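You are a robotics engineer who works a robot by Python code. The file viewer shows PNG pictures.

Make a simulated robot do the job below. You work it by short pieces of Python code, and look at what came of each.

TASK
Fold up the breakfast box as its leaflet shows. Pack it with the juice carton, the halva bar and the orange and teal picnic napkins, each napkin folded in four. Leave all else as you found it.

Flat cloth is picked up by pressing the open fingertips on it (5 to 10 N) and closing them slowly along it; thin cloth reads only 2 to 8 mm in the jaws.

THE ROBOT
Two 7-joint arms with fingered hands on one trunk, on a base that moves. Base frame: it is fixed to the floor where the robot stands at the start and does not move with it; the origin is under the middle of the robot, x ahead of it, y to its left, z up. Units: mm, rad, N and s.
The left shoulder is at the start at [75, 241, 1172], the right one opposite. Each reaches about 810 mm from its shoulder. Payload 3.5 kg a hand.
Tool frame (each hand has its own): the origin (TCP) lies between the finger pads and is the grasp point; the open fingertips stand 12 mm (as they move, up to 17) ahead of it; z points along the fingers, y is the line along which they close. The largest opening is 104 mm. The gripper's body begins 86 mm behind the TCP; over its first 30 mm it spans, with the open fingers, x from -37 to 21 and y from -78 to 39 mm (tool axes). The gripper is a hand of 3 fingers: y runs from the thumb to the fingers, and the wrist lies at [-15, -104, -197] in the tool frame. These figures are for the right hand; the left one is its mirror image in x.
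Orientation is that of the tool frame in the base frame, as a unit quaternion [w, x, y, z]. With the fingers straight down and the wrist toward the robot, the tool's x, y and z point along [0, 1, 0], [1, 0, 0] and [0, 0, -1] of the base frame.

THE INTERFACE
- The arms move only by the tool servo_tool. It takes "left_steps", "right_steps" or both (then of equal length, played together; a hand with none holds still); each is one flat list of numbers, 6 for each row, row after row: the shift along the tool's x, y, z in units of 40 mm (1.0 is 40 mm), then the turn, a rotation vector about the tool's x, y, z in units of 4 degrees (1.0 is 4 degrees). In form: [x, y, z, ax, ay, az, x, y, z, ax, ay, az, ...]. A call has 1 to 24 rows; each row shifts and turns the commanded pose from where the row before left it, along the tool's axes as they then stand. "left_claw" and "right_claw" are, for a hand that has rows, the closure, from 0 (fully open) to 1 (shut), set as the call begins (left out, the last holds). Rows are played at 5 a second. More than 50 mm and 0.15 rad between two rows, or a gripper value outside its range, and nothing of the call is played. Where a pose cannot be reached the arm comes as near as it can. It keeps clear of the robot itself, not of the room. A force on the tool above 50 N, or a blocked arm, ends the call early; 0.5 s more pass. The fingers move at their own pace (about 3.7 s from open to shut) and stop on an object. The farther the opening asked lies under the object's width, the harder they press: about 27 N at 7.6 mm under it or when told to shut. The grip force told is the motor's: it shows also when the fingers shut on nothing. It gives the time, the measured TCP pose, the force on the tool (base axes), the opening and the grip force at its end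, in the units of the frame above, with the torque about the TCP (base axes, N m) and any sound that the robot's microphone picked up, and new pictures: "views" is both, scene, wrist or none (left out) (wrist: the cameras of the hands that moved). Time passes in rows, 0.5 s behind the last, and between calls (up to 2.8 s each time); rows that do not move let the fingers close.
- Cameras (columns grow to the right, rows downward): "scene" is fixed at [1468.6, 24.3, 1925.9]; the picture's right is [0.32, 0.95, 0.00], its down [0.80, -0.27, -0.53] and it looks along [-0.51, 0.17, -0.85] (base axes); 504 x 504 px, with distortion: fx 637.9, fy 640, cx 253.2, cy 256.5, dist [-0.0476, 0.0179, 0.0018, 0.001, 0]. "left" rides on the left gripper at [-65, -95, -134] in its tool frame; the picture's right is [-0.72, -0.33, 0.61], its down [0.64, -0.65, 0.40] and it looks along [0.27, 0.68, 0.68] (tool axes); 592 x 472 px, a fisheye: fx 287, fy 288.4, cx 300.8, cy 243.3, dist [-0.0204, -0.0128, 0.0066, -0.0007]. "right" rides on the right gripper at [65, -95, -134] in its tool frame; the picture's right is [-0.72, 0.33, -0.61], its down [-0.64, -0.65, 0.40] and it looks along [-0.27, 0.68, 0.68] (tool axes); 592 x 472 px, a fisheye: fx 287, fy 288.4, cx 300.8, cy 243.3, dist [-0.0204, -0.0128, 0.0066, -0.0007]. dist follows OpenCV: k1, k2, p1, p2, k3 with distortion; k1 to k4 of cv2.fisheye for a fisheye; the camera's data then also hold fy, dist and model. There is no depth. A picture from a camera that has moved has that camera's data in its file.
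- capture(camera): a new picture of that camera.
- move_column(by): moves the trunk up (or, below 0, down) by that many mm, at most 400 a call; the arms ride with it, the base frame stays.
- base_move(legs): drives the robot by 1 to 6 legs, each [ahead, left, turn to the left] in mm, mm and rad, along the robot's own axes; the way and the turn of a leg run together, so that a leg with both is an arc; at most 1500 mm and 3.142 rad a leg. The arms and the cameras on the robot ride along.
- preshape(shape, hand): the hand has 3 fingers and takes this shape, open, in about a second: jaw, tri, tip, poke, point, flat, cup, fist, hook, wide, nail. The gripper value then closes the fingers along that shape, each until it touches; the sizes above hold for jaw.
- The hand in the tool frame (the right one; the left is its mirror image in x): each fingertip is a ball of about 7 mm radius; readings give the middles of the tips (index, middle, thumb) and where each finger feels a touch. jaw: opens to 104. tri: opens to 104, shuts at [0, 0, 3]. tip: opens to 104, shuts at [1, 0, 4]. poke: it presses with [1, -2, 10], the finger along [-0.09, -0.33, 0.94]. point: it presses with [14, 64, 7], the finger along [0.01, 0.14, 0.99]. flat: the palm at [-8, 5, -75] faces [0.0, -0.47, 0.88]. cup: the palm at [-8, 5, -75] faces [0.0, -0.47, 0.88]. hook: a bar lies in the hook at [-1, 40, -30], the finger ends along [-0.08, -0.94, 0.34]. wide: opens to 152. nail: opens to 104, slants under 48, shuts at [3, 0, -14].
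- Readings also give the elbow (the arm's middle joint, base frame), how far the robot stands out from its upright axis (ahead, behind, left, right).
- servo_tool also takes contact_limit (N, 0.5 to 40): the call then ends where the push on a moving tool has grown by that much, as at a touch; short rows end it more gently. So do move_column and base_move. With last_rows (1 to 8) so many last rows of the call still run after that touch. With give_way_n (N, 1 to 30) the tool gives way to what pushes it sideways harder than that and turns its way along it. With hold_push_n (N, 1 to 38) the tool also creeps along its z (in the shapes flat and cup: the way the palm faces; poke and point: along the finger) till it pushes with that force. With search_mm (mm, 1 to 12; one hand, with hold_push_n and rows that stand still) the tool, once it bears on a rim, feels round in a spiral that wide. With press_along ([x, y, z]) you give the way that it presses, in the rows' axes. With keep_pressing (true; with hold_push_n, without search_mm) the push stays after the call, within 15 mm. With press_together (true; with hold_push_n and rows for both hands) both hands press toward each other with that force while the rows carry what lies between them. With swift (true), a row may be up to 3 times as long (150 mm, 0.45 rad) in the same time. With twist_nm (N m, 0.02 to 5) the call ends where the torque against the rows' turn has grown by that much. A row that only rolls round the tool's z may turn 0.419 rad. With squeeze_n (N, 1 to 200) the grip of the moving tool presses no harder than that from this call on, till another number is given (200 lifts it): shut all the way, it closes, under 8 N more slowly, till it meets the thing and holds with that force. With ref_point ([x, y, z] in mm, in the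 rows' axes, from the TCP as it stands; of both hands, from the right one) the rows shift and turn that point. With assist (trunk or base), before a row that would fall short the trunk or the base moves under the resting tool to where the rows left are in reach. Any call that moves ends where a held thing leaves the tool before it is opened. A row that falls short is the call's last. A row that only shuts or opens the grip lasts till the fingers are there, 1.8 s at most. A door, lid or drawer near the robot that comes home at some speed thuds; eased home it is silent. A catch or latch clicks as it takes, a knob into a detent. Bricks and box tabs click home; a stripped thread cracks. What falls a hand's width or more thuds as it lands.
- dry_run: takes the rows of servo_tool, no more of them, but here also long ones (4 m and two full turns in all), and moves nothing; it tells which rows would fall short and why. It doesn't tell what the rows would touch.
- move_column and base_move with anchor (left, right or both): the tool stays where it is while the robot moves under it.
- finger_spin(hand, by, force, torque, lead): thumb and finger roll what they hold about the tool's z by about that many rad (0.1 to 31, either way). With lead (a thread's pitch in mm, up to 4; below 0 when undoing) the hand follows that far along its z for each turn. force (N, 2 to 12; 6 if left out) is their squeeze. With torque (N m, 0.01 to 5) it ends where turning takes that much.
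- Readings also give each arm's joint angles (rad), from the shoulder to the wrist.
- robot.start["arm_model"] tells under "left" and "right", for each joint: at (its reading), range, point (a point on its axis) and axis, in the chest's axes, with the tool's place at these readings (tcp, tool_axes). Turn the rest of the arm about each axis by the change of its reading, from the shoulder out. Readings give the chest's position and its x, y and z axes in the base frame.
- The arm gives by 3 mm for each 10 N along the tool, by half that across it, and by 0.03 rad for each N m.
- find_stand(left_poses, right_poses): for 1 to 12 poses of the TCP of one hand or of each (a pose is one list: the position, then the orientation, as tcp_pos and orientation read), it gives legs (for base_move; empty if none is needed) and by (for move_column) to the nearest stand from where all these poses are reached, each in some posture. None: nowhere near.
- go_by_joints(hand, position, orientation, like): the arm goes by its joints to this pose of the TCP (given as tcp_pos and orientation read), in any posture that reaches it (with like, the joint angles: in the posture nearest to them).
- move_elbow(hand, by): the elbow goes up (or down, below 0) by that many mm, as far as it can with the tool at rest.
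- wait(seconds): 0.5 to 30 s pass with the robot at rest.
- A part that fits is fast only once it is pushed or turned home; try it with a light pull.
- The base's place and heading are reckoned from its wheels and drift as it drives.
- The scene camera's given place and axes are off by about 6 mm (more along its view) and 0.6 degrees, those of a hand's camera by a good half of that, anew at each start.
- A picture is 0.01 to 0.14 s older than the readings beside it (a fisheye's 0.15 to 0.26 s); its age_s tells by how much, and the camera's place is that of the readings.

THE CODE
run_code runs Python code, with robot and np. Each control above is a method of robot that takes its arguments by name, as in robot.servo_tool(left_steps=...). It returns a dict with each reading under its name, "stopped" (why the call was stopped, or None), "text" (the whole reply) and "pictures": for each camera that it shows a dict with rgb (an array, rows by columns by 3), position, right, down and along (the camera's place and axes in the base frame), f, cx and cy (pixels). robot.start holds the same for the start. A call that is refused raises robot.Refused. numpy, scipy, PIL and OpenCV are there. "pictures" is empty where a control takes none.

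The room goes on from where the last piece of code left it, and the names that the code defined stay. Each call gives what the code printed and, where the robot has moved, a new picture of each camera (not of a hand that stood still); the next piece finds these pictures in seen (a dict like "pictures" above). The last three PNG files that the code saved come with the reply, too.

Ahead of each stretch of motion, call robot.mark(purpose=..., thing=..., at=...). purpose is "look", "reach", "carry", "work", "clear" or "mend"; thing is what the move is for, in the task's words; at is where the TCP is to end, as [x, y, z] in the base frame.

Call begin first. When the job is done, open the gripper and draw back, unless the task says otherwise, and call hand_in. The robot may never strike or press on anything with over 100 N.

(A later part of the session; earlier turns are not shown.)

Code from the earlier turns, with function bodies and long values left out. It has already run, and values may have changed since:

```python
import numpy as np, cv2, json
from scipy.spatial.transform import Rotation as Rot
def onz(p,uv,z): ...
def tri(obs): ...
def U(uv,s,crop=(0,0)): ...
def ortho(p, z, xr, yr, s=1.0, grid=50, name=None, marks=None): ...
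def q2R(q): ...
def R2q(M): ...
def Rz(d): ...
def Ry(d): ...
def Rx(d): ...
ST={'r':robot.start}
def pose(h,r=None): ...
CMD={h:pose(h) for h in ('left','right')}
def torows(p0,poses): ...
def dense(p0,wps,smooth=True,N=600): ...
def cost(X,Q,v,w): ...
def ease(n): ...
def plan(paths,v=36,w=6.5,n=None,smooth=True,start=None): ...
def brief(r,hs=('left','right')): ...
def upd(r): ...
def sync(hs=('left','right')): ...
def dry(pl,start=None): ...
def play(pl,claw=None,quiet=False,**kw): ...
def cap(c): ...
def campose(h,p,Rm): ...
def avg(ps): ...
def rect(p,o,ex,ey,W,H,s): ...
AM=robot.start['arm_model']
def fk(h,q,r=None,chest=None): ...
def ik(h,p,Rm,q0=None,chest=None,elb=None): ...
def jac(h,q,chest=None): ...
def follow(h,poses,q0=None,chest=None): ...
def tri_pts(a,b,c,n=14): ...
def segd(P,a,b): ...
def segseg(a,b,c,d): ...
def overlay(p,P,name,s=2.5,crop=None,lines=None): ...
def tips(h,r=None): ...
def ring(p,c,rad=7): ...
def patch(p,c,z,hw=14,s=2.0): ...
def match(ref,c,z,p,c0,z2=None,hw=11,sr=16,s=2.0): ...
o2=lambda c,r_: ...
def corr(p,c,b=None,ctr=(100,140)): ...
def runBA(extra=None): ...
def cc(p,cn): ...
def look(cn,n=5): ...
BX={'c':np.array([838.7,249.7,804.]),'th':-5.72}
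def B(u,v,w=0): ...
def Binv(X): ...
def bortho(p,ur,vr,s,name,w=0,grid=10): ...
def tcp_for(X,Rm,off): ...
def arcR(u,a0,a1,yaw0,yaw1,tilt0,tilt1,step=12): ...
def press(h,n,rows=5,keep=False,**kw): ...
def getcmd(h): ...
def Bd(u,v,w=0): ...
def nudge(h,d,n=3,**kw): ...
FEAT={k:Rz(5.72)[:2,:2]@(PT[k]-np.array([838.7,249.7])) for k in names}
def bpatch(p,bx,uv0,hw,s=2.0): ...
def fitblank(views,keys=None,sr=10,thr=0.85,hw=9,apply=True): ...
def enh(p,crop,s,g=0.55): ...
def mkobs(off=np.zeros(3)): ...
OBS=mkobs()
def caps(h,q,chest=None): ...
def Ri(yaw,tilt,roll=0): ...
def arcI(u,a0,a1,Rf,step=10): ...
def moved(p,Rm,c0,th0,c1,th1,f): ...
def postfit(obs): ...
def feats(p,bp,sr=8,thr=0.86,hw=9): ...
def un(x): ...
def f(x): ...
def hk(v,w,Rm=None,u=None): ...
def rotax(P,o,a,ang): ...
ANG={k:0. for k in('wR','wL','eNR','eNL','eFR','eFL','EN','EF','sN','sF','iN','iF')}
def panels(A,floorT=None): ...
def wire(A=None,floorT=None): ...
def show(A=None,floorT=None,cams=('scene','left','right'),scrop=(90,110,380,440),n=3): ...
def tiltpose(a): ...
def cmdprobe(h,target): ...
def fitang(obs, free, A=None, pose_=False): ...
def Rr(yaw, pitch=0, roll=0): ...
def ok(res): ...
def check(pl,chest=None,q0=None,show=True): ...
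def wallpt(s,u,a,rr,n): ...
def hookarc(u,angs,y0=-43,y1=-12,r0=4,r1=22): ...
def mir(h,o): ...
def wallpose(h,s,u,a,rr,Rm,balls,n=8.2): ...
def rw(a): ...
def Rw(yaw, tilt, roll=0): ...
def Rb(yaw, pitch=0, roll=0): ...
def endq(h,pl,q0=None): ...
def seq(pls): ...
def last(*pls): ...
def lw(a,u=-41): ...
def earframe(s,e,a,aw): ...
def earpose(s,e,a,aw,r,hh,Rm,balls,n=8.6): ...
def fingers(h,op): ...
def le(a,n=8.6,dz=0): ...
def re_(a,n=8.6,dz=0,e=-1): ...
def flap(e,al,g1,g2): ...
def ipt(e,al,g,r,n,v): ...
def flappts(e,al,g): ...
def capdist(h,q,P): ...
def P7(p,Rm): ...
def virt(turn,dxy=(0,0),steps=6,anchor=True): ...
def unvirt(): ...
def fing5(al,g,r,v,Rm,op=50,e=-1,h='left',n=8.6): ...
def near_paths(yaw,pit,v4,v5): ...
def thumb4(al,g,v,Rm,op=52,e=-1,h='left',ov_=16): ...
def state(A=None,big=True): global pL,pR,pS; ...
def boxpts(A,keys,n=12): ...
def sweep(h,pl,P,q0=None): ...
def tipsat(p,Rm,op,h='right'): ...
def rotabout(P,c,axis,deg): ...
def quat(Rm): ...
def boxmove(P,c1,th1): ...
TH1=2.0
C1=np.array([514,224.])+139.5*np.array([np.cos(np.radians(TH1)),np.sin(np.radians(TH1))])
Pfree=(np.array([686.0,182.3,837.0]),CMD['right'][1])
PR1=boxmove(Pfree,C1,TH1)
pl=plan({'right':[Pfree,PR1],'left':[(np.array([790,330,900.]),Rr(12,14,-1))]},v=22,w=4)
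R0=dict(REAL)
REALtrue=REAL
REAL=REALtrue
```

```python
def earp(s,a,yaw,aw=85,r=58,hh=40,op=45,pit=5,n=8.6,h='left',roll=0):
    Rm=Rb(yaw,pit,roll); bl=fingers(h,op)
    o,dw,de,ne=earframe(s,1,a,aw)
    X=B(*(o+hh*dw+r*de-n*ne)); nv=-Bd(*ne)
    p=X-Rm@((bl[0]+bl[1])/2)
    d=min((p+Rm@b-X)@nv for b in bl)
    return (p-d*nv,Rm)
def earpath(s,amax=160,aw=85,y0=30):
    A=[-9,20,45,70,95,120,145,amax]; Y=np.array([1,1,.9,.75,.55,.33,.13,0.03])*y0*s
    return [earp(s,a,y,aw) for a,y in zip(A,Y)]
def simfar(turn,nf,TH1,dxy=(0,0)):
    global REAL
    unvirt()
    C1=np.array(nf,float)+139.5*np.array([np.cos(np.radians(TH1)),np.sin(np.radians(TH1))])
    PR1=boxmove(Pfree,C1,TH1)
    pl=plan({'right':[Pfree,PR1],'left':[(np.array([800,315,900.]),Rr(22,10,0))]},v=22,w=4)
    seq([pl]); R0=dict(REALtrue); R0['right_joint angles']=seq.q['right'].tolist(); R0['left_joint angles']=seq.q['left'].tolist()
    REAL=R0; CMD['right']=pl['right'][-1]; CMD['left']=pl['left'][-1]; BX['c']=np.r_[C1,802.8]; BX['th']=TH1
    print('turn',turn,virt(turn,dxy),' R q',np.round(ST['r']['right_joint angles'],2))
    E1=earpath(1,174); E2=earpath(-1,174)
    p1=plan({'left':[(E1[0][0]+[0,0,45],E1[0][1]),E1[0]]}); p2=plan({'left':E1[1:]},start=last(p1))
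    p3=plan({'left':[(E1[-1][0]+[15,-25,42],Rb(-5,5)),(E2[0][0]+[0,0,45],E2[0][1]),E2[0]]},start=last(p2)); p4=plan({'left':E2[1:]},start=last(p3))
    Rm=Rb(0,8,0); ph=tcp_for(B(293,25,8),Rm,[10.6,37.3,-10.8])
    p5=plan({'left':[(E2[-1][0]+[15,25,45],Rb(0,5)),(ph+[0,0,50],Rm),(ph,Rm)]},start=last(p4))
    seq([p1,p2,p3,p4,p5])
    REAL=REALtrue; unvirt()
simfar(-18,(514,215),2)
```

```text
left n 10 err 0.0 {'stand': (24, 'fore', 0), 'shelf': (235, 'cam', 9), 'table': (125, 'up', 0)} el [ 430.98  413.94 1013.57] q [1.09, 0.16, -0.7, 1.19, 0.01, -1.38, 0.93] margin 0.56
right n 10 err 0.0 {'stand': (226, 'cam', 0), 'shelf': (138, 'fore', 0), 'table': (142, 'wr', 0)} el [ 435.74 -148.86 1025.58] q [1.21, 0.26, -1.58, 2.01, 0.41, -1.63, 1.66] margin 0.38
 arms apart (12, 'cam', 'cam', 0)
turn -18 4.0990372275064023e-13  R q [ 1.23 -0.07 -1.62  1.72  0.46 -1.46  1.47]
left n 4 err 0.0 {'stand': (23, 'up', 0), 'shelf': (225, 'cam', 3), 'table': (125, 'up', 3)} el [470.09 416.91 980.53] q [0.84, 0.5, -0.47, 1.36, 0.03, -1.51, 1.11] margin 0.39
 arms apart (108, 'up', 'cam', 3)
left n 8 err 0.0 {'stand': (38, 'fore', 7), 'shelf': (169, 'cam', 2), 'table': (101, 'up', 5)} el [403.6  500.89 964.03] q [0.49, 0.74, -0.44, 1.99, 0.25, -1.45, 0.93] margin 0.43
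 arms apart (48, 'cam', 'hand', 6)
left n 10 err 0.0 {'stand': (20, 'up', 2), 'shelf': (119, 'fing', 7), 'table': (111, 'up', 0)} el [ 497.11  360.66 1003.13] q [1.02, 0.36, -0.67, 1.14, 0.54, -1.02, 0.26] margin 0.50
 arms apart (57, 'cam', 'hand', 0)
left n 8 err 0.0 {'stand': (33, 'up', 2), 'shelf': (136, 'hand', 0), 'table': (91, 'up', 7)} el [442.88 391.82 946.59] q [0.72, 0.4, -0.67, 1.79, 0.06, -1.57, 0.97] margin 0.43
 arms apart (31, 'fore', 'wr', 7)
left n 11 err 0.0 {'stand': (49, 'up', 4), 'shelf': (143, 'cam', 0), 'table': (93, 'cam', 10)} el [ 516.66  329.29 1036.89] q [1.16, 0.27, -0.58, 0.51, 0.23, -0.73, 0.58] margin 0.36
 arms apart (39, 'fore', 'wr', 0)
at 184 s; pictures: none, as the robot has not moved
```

```python
TH1=2.0; C1=np.array([514,215.])+139.5*np.array([np.cos(np.radians(TH1)),np.sin(np.radians(TH1))])
PR1=boxmove(Pfree,C1,TH1)
pl=plan({'right':[(Pfree[0]+[-3,0,0],Pfree[1]),PR1],'left':[(np.array([803,312,897.]),Rr(24,9,0))]},v=20,w=4)
seq([pl]); print(seq.good)
if seq.good:
    robot.mark(purpose='carry',thing='breakfast box: draw it nearer to reach its far end',at=PR1[0].round().tolist())
    r=play(pl,claw={'left':1-45/104})
    BX['c'][:2]=C1; BX['th']=TH1
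    pS=look('scene',3)
    try: fitblank([pS],keys=['sFL0','sFL1','sFR0','sFR1','cFL','cFR','iFL','iFR'],sr=25)
    except Exception as e: print(e)
    ANG.update(sN=90,iN=90,EN=90,wL=86,wR=86)
    P=show(ANG,scrop=(90,70,330,380),n=2)
```

```text
left n 11 err 0.0 {'stand': (24, 'fore', 0), 'shelf': (231, 'cam', 10), 'table': (125, 'up', 0)} el [ 435.09  404.69 1018.75] q [1.11, 0.13, -0.7, 1.13, -0.0, -1.39, 0.95] margin 0.53
right n 11 err 0.0 {'stand': (226, 'cam', 0), 'shelf': (138, 'fore', 0), 'table': (141, 'wr', 0)} el [ 435.84 -148.86 1025.76] q [1.21, 0.26, -1.58, 2.01, 0.42, -1.63, 1.66] margin 0.38
 arms apart (14, 'cam', 'cam', 0)
True
t=186.7 stopped=None
 left p=[802.6 311.4 897.8] err=[-0.4 -0.6  0.8]/0.4deg F=[-0.1, 0.2, 0.1] w=44.3 g=0.1 el=[436.0, 404.0, 1017.0]
 right p=[519.  167.5 837. ] err=[0.63 0.55 0.  ]/0.5deg F=[-0.2, -0.1, -0.1] w=12.4 g=27.3 el=[436.0, -148.0, 1025.0]
  * right_touch: [[4.0, 7.3, 2.2], [-11.5, 7.4, 2.0], [-1.1, -1.8, 1.0]]
  * left joints allow a turn about the tool's z of: [1.571, -0.698]
  * right joints allow a turn about the tool's z of: [1.571, -1.222]
fit n=6 [653.95, 221.36, 2.18] med res 0.18
at 187 s; pictures: scene, right, left, s.png, l.png, r.png
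```

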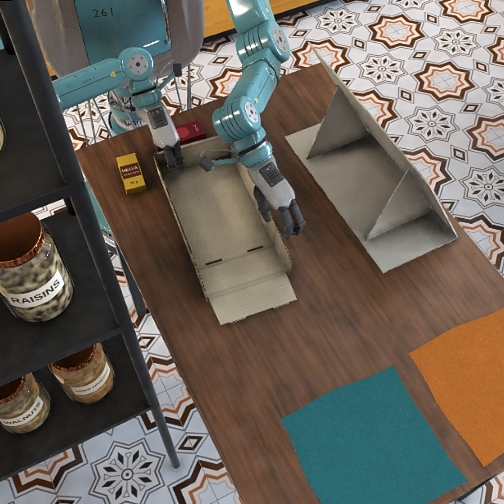

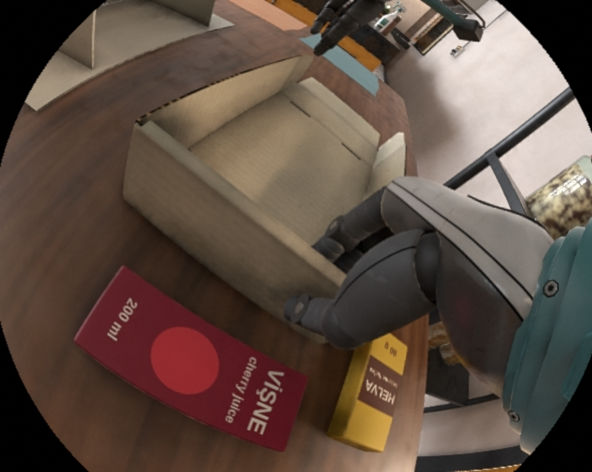

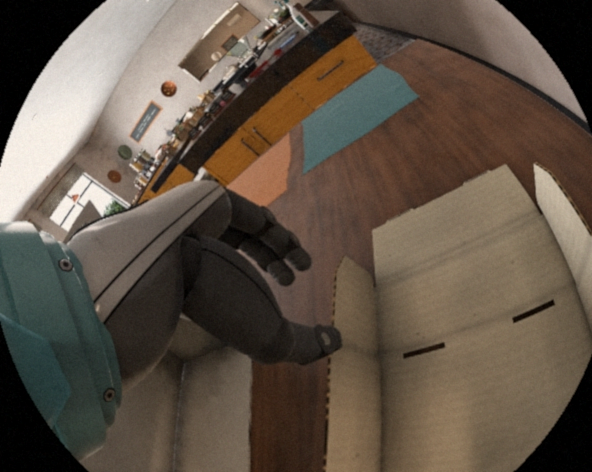

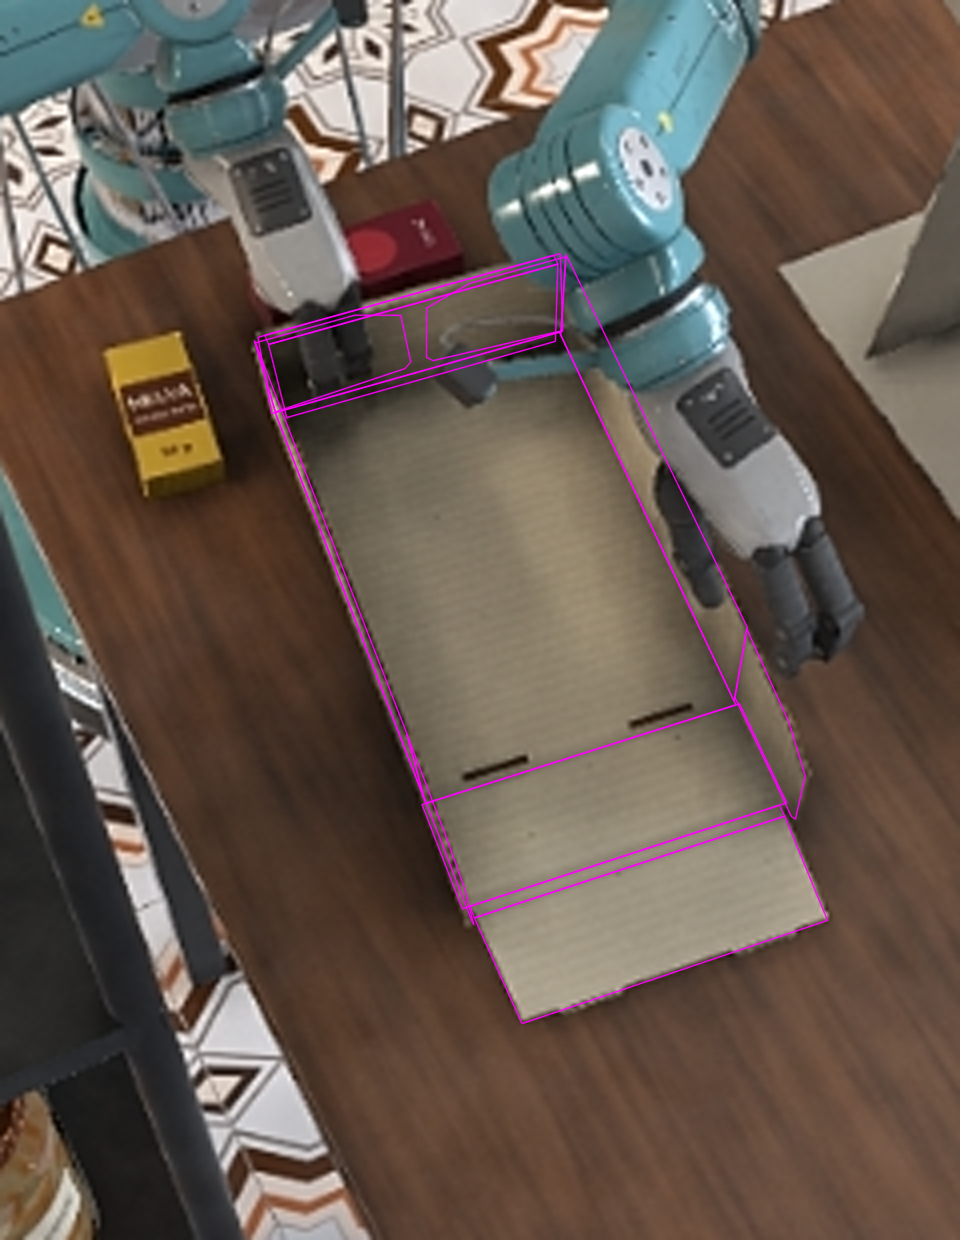

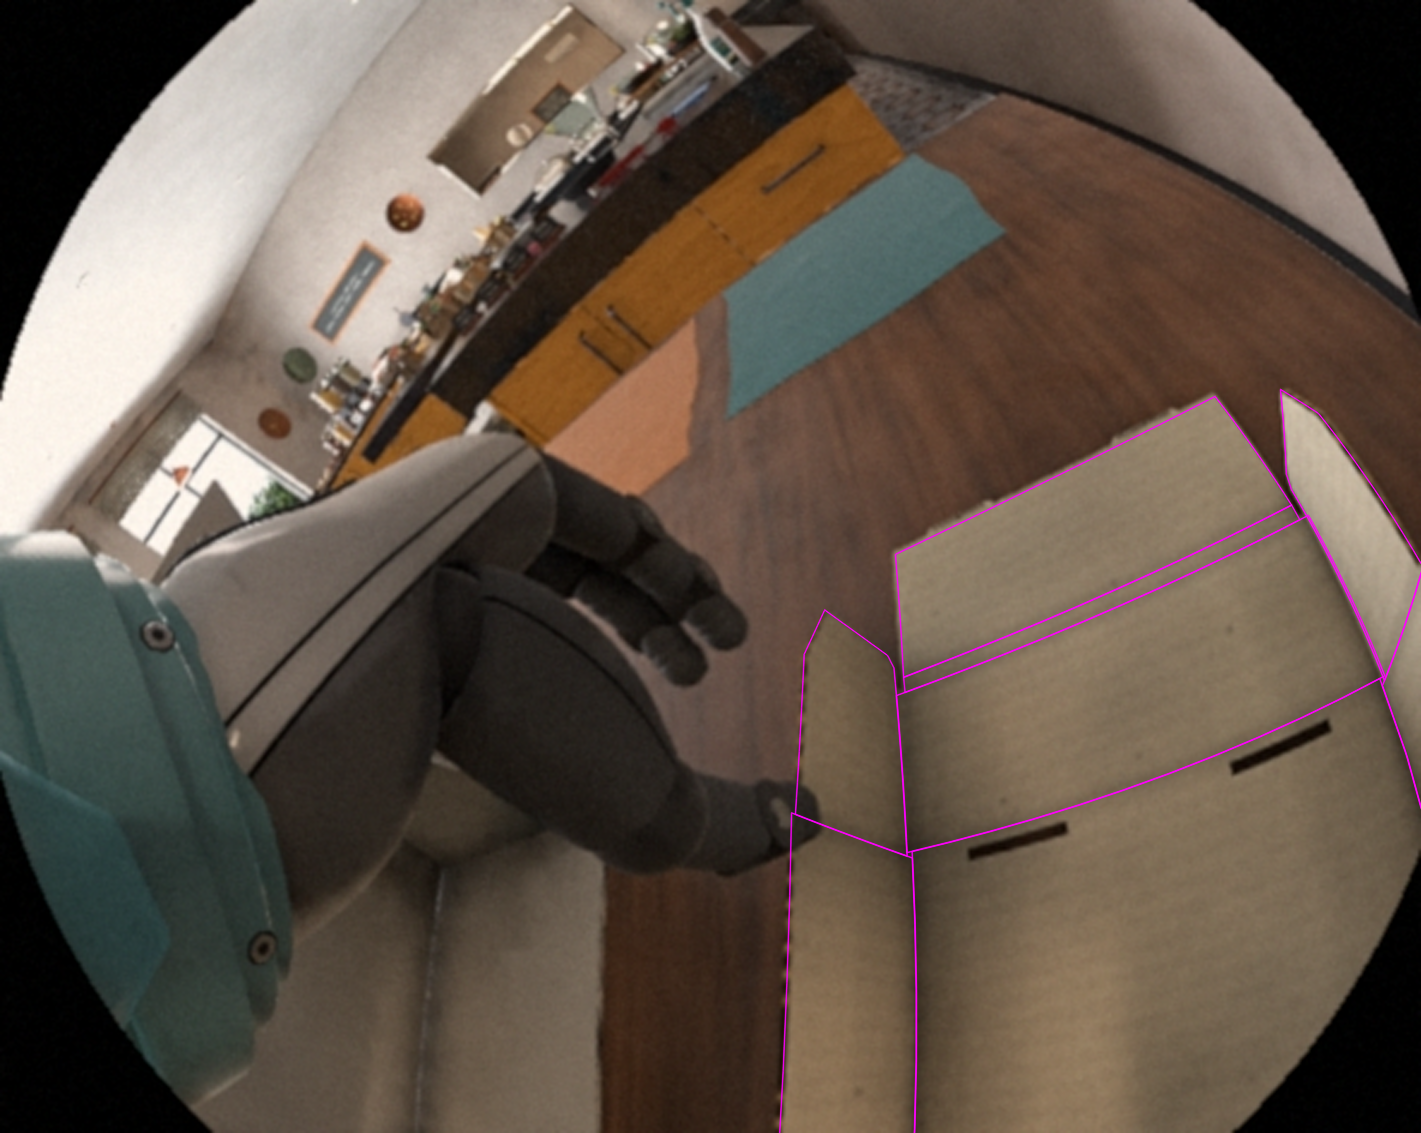

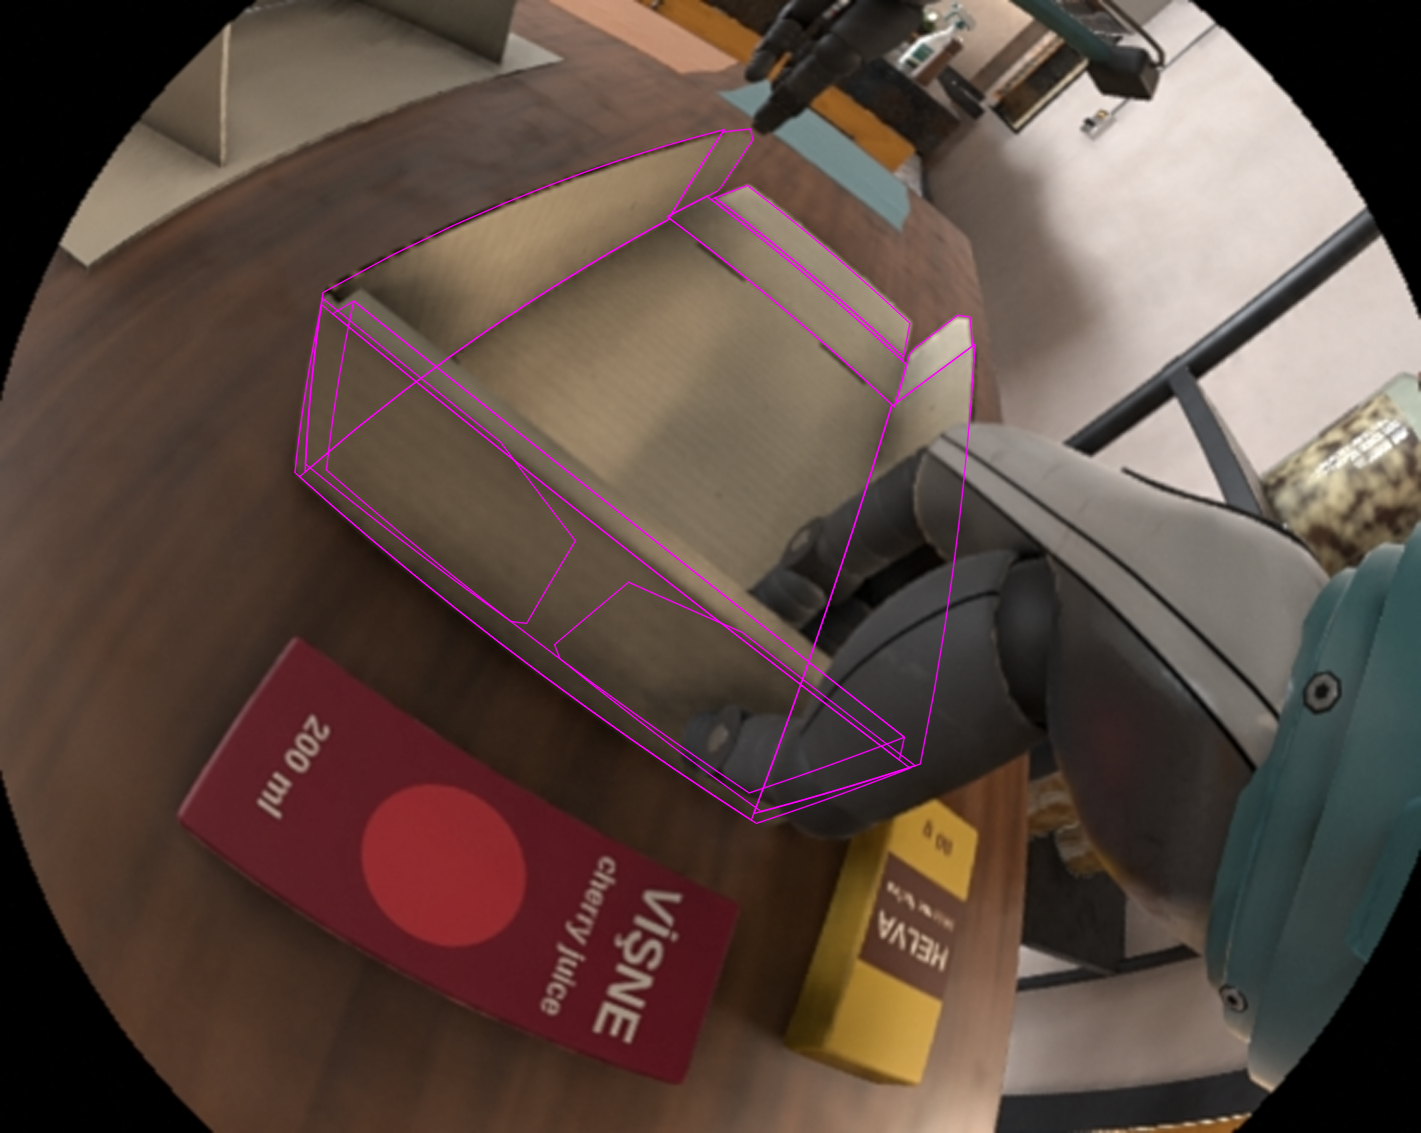

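```python
PC_R=P['right']; PC_S=P['scene']
REAL=ST['r']; CMDreal=dict(CMD); BX0={'c':BX['c'].copy(),'th':BX['th']}
for t in (-6,-12,-18):
    virt(t); check({'left':[CMD['left']],'right':[CMD['right']]}); unvirt()
print(FEAT)
```

```text
left n 1 err 0.0 {'stand': (45, 'up', 0), 'shelf': (231, 'cam', 0), 'table': (145, 'up', 0)} el [ 447.45  417.03 1001.09] q [1.02, 0.28, -0.63, 1.32, 0.01, -1.48, 0.96] margin 0.53
right n 1 err 0.0 {'stand': (266, 'cam', 0), 'shelf': (217, 'fore', 0), 'table': (145, 'wr', 0)} el [ 413.29 -149.45 1026.35] q [1.22, 0.15, -1.59, 1.92, 0.43, -1.58, 1.6] margin 0.43
 arms apart (120, 'up', 'cam', 0)
left n 1 err 0.0 {'stand': (36, 'up', 0), 'shelf': (231, 'cam', 0), 'table': (134, 'up', 0)} el [458.41 427.48 990.43] q [0.93, 0.43, -0.55, 1.48, 0.03, -1.54, 0.98] margin 0.47
right n 1 err 0.0 {'stand': (266, 'cam', 0), 'shelf': (228, 'hand', 0), 'table': (145, 'wr', 0)} el [ 389.43 -148.13 1028.31] q [1.23, 0.04, -1.61, 1.82, 0.44, -1.52, 1.54] margin 0.45
 arms apart (122, 'up', 'cam', 0)
left n 1 err 0.0 {'stand': (25, 'up', 0), 'shelf': (231, 'cam', 0), 'table': (129, 'up', 0)} el [468.23 437.41 985.02] q [0.82, 0.57, -0.46, 1.61, 0.07, -1.59, 1.01] margin 0.42
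right n 1 err 0.0 {'stand': (266, 'cam', 0), 'shelf': (228, 'hand', 0), 'table': (145, 'wr', 0)} el [ 365.35 -144.68 1030.81] q [1.23, -0.07, -1.62, 1.72, 0.46, -1.46, 1.47] margin 0.34
 arms apart (122, 'up', 'cam', 0)
{'sNL0': array([-132.06,   63.5 ]), 'sNL1': array([-131.73,   28.17]), 'sNR0': array([-131.54,  -28.05]), 'sNR1': array([-131.78,  -64.11]), 'sFL0': array([131.44,  64.14]), 'sFL1': array([131.61,  28.06]), 'sFR0': array([131.68, -27.86]), 'sFR1': array([131.6 , -64.04]), 'cNL': array([-136.26,   88.53]), 'cNR': array([-135.43,  -88.57]), 'cFL': array([135.45,  88.6 ]), 'cFR': array([136.46, -88.42]), 'iNL': array([-272.15,   81.34]), 'iNR': array([-273.46,  -81.38]), 'iFL': array([273.22,  81.13]), 'iFR': array([273.14, -80.93]), 'eNL0': array([-216.92,  135.13]), 'eNL1': array([-217.46,   92.36]), 'eNR0': array([-217.48,  -91.8 ]), 'eNR1': array([-217.68, -135.33]), 'eFL0': array([218.09, 134.36]), 'eFL1': array([217.72,  91.98]), 'eFR0': array([217.36, -91.92]), 'eFR1': array([ 217.58, -133.83]), 'gNL': array([-204.73,   85.85]), 'gNR': array([-204.59,  -85.82]), 'gFL': array([204.61,  85.67]), 'gFR': array([203.52, -87.23])}
at 187 s; pictures: none, as the robot has not moved
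```

```python
robot.mark(purpose='reach',thing='breakfast box: far ears',at=CMD['left'][0].round().tolist())
r=upd(robot.base_move(legs=[[0,0,-0.305]],anchor='both')); brief(r); print(r['robot x, y, heading'],r['chest position'],r['left_joint angles'],r['right_joint angles'])
pS=look('scene',3); pL=look('left',3); pR=look('right',3)
for v in ([pS],[pL],[pR]):
    try: fitblank(v,keys=['sFL0','sFL1','sFR0','sFR1','cFL','cFR','iFL','iFR'],sr=12,apply=False)
    except Exception as e: print(e)
```

```text
t=189.8 stopped=None
 left p=[802.2 312.6 897.2] err=[-0.8  0.6  0.2]/0.3deg F=[0.3, -0.4, -0.3] w=44.3 g=0.0 el=[468.0, 439.0, 987.0]
 right p=[518.5 168.1 836.7] err=[ 0.13  1.15 -0.3 ]/0.2deg F=[-0.4, -0.5, 0.3] w=12.1 g=26.8 el=[366.0, -143.0, 1028.0]
  * right_touch: [[5.4, 5.9, 1.3], [-11.9, 7.0, 1.9], [-1.6, -3.3, 1.1]]
[99.1, 141.5, -0.302] [155.0, 126.5, 1175.8] [0.841, 0.571, -0.489, 1.6, 0.072, -1.587, 1.026] [1.222, -0.058, -1.611, 1.728, 0.454, -1.477, 1.466]
fit n=6 [652.84, 221.16, 2.75] med res 0.17
fit n=6 [652.48, 223.45, 3.04] med res 0.20
fit n=5 [653.27, 222.79, 3.28] med res 0.49
at 190 s; pictures: scene
```

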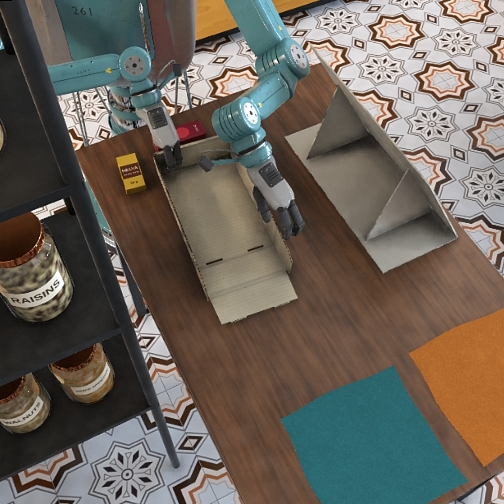

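```python
robot.mark(purpose='work',thing='breakfast box: hold it down by its near wall',at=(CMD['right'][0]-[0,0,3]).round().tolist())
r=press('right',20,rows=5,keep=True)
FAR=['sFL0','sFL1','sFR0','sFR1','cFL','cFR','iFL','iFR']
pS=look('scene',4); pL=look('left',4); pR=look('right',3)
for v in ([pS],[pR]):
    try: fitblank(v,keys=FAR,sr=12,apply=False)
    except Exception as e: print(e)
fitblank([pL],keys=FAR,sr=12)
overlay(pL,None,'l.png',4,(300,140,592,472),wire(ANG))
```

```text
t=191.1 stopped=None
 left p=[801.3 312.5 897.6] err=[-1.7  0.5  0.6]/0.4deg F=[0.4, -0.2, -0.4] w=44.3 g=0.1 el=[468.0, 439.0, 987.0]
 right p=[518.7 170.4 833.6] err=[ 0.33  3.45 -3.4 ]/0.6deg F=[-1.8, -1.7, 18.5] w=12.7 g=27.0 el=[364.0, -142.0, 1025.0]
  * left_mean force: [0.25, -0.34, -0.26]
  * right_mean force: [-1.56, -2.81, 14.43]
  * right_still pressing with: 20
  * right_touch: [[0.6, 6.9, 2.4], [-10.3, 7.7, 1.5], [-2.9, -3.3, 0.3]]
  * right joints allow a turn about the tool's z of: [0.873, -1.047]
fit n=6 [652.99, 221.65, 2.65] med res 0.39
fit n=5 [653.14, 223.26, 3.01] med res 0.35
fit n=6 [652.88, 223.74, 2.91] med res 0.25
at 191 s; pictures: scene, right, l.png
```

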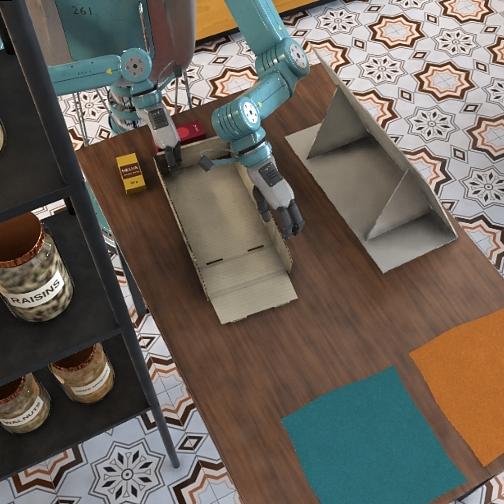

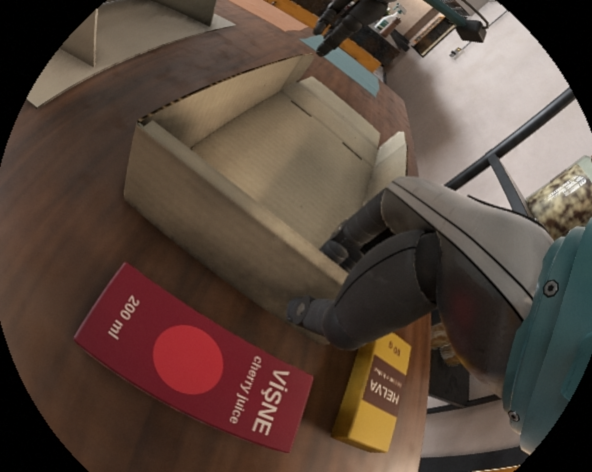

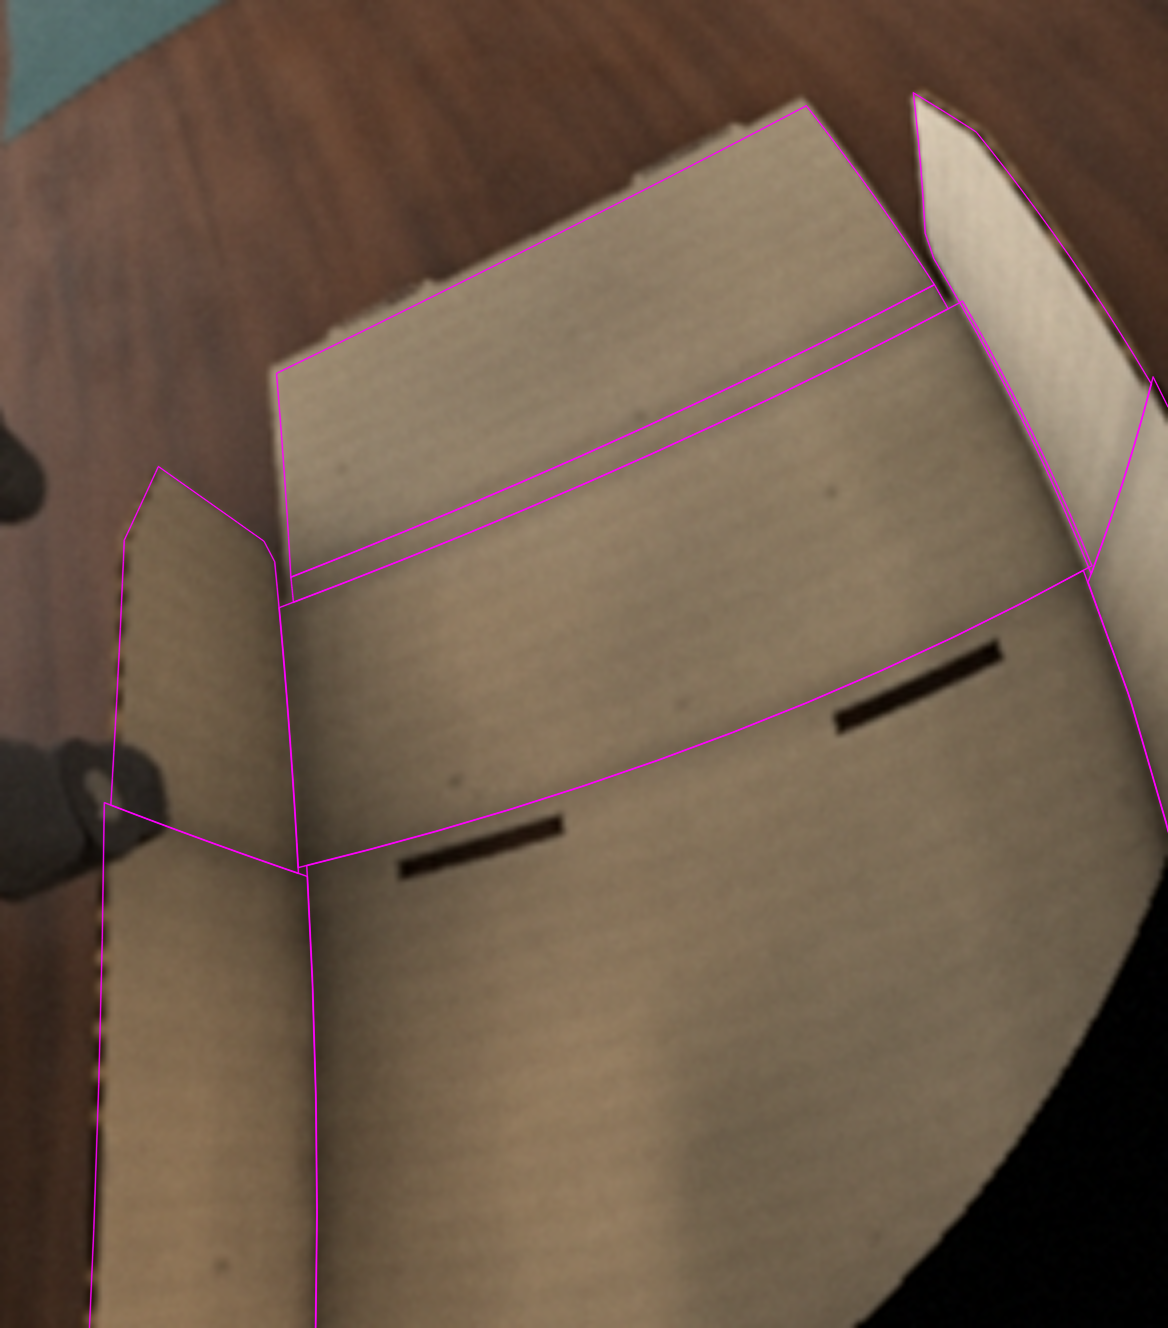

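```python
SC={'R':Rz(0.28),'t':None}; c_s=np.array([652.99,221.65,802.8]); SC['t']=np.array([652.95,223.6,802.8])-SC['R']@c_s
def look(cn,n=5):
    p=cc(avg([cap(cn) for i in range(n)]),cn)
    if cn=='scene':
        p=dict(p); p['position']=SC['R']@np.array(p['position'])+SC['t']
        for k in('right','down','along'): p[k]=SC['R']@np.array(p[k])
    return p
fitblank([look('scene',3)],keys=FAR,apply=False)
E1=earpath(1,160,aw=86,y0=36)
for p,Rm in E1: print(p.round(1),tipsat(p,Rm,45,'left'))
pl=plan({'left':[(E1[0][0]+[-3,2,30],E1[0][1]),(E1[0][0]+[0,0,6],E1[0][1])]+E1[1:]},v=17,w=4)
seq([pl]); print(seq.good)
for p,Rm in pl['left'][:8]: print(tipsat(p,Rm,45,'left'))
```

```text
fit n=6 [652.88, 223.43, 3.0] med res 0.37
[815.6 326.3 841. ] [array([195.8, 107.1,  36.8]), array([185.8, 120.8,  36.8]), array([143.4,  76.5,  32.5])]
[821.6 294.3 843.2] [array([200.1,  74.8,  39.1]), array([190.1,  88.6,  39.1]), array([147.7,  44.2,  34.8])]
[811.  268.9 845.1] [array([189. ,  48.2,  40.9]), array([179.9,  62.6,  40.9]), array([134.8,  21. ,  36.6])]
[790.7 252.7 846.3] [array([168.8,  30.3,  42.1]), array([161.1,  45.4,  42.1]), array([112.3,   8.2,  37.8])]
[767.4 247.2 846.8] [array([146. ,  22.2,  42.7]), array([140.3,  38.2,  42.7]), array([87.2,  7.4, 38.4])]
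[742.  251.2 846.7] [array([121.2,  23.3,  42.5]), array([117.7,  39.9,  42.5]), array([60.9, 16.7, 38.3])]
[718.7 264.7 845.9] [array([98.4, 34.1, 41.8]), array([97. , 51. , 41.8]), array([37.8, 35.1, 37.5])]
[707.3 276.8 845.2] [array([87.4, 44.8, 41. ]), array([87.1, 61.8, 41. ]), array([27. , 49.7, 36.7])]
left n 20 err 0.0 {'stand': (25, 'up', 0), 'shelf': (163, 'cam', 11), 'table': (101, 'up', 16)} el [410.54 490.26 962.06] q [0.55, 0.7, -0.49, 1.94, 0.23, -1.47, 0.94] margin 0.34
 arms apart (49, 'cam', 'hand', 19)
True
[array([185.3,  88.4,  94.6]), array([178.8, 104.1,  94.6]), array([127.6,  71. ,  86.6])]
[array([186.3,  93.5,  93.3]), array([178.9, 108.8,  93.3]), array([129.5,  73. ,  86. ])]
[array([187.5,  99.4,  90. ]), array([179.3, 114.3,  89.9]), array([132.1,  75.3,  83.7])]
[array([189.2, 104.9,  83.8]), array([179.9, 119.2,  83.7]), array([135.2,  77.3,  78.6])]
[array([192.1, 109.1,  70.4]), array([182.1, 122.9,  70.4]), array([139.6,  78.6,  66. ])]
[array([194.2, 108.6,  54.4]), array([184.2, 122.4,  54.4]), array([141.9,  78. ,  50.1])]
[array([197. , 103.4,  41.4]), array([187. , 117.1,  41.4]), array([144.6,  72.8,  37.1])]
[array([199.5,  87.6,  39.5]), array([189.5, 101.3,  39.5]), array([147.1,  57. ,  35.2])]
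at 191 s; pictures: none, as the robot has not moved
```

```python
E1=earpath(1,160,aw=86,y0=36); E1[0]=earp(1,-5.5,37,86)
pl=plan({'left':[(E1[0][0]+[-3,1,30],E1[0][1]),(E1[0][0]+[0,0,6],E1[0][1])]+E1[1:]},v=17,w=4)
seq([pl])
if seq.good:
    robot.mark(purpose='work',thing='breakfast box: fold the far left ear in',at=E1[-1][0].round().tolist())
    r=play(pl); print(r['left_wrist_torque'],r['right_wrist_torque'])
    pS=look('scene',3); pL=look('left',3); pR=look('right',3)
    fitblank([pS,pR],keys=FAR,sr=14)
    ANG['eFL']=160; print([Binv(t).round(1) for t in tips('left')])
    overlay(pS,None,'s.png',6,(150,130,310,330),wire(ANG)); overlay(pL,None,'l.png',3,(230,60,592,472),wire(ANG)); overlay(pR,None,'r.png',5,(200,20,440,200),wire(ANG))
```

```text
left n 20 err 0.0 {'stand': (25, 'up', 0), 'shelf': (163, 'cam', 11), 'table': (101, 'up', 16)} el [410.58 490.31 962.11] q [0.55, 0.7, -0.49, 1.94, 0.23, -1.47, 0.94] margin 0.34
 arms apart (49, 'cam', 'hand', 19)
t=196.3 stopped=None
 left p=[706.4 277.4 845.5] err=[-0.95  0.57  0.31]/0.7deg F=[0.0, -1.2, -0.2] w=45.0 g=0.0 el=[410.0, 489.0, 960.0]
 right p=[519.1 170.5 833.6] err=[ 0.73  3.55 -3.4 ]/0.6deg F=[-1.5, -2.5, 19.7] w=12.7 g=26.9 el=[364.0, -141.0, 1025.0]
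  * left_touch: [None, [18.0, 27.7, 3.9], None]
  * right_still pressing with: 20
  * right_touch: [[1.0, 7.2, 2.7], [-11.2, 7.0, 2.0], [-3.5, -3.4, 0.8]]
  * left joints allow a turn about the tool's z of: [3.665, -0.873]
[0.07, 0.01, 0.05] [0.06, -0.04, 0.03]
fit n=10 [654.06, 221.62, 2.5] med res 0.14
[array([85.3, 48.7, 42.3]), array([82.8, 66.3, 42.2]), array([23.8, 52.7, 36.7])]
at 196 s; pictures: scene, left, s.png, l.png, r.png
```

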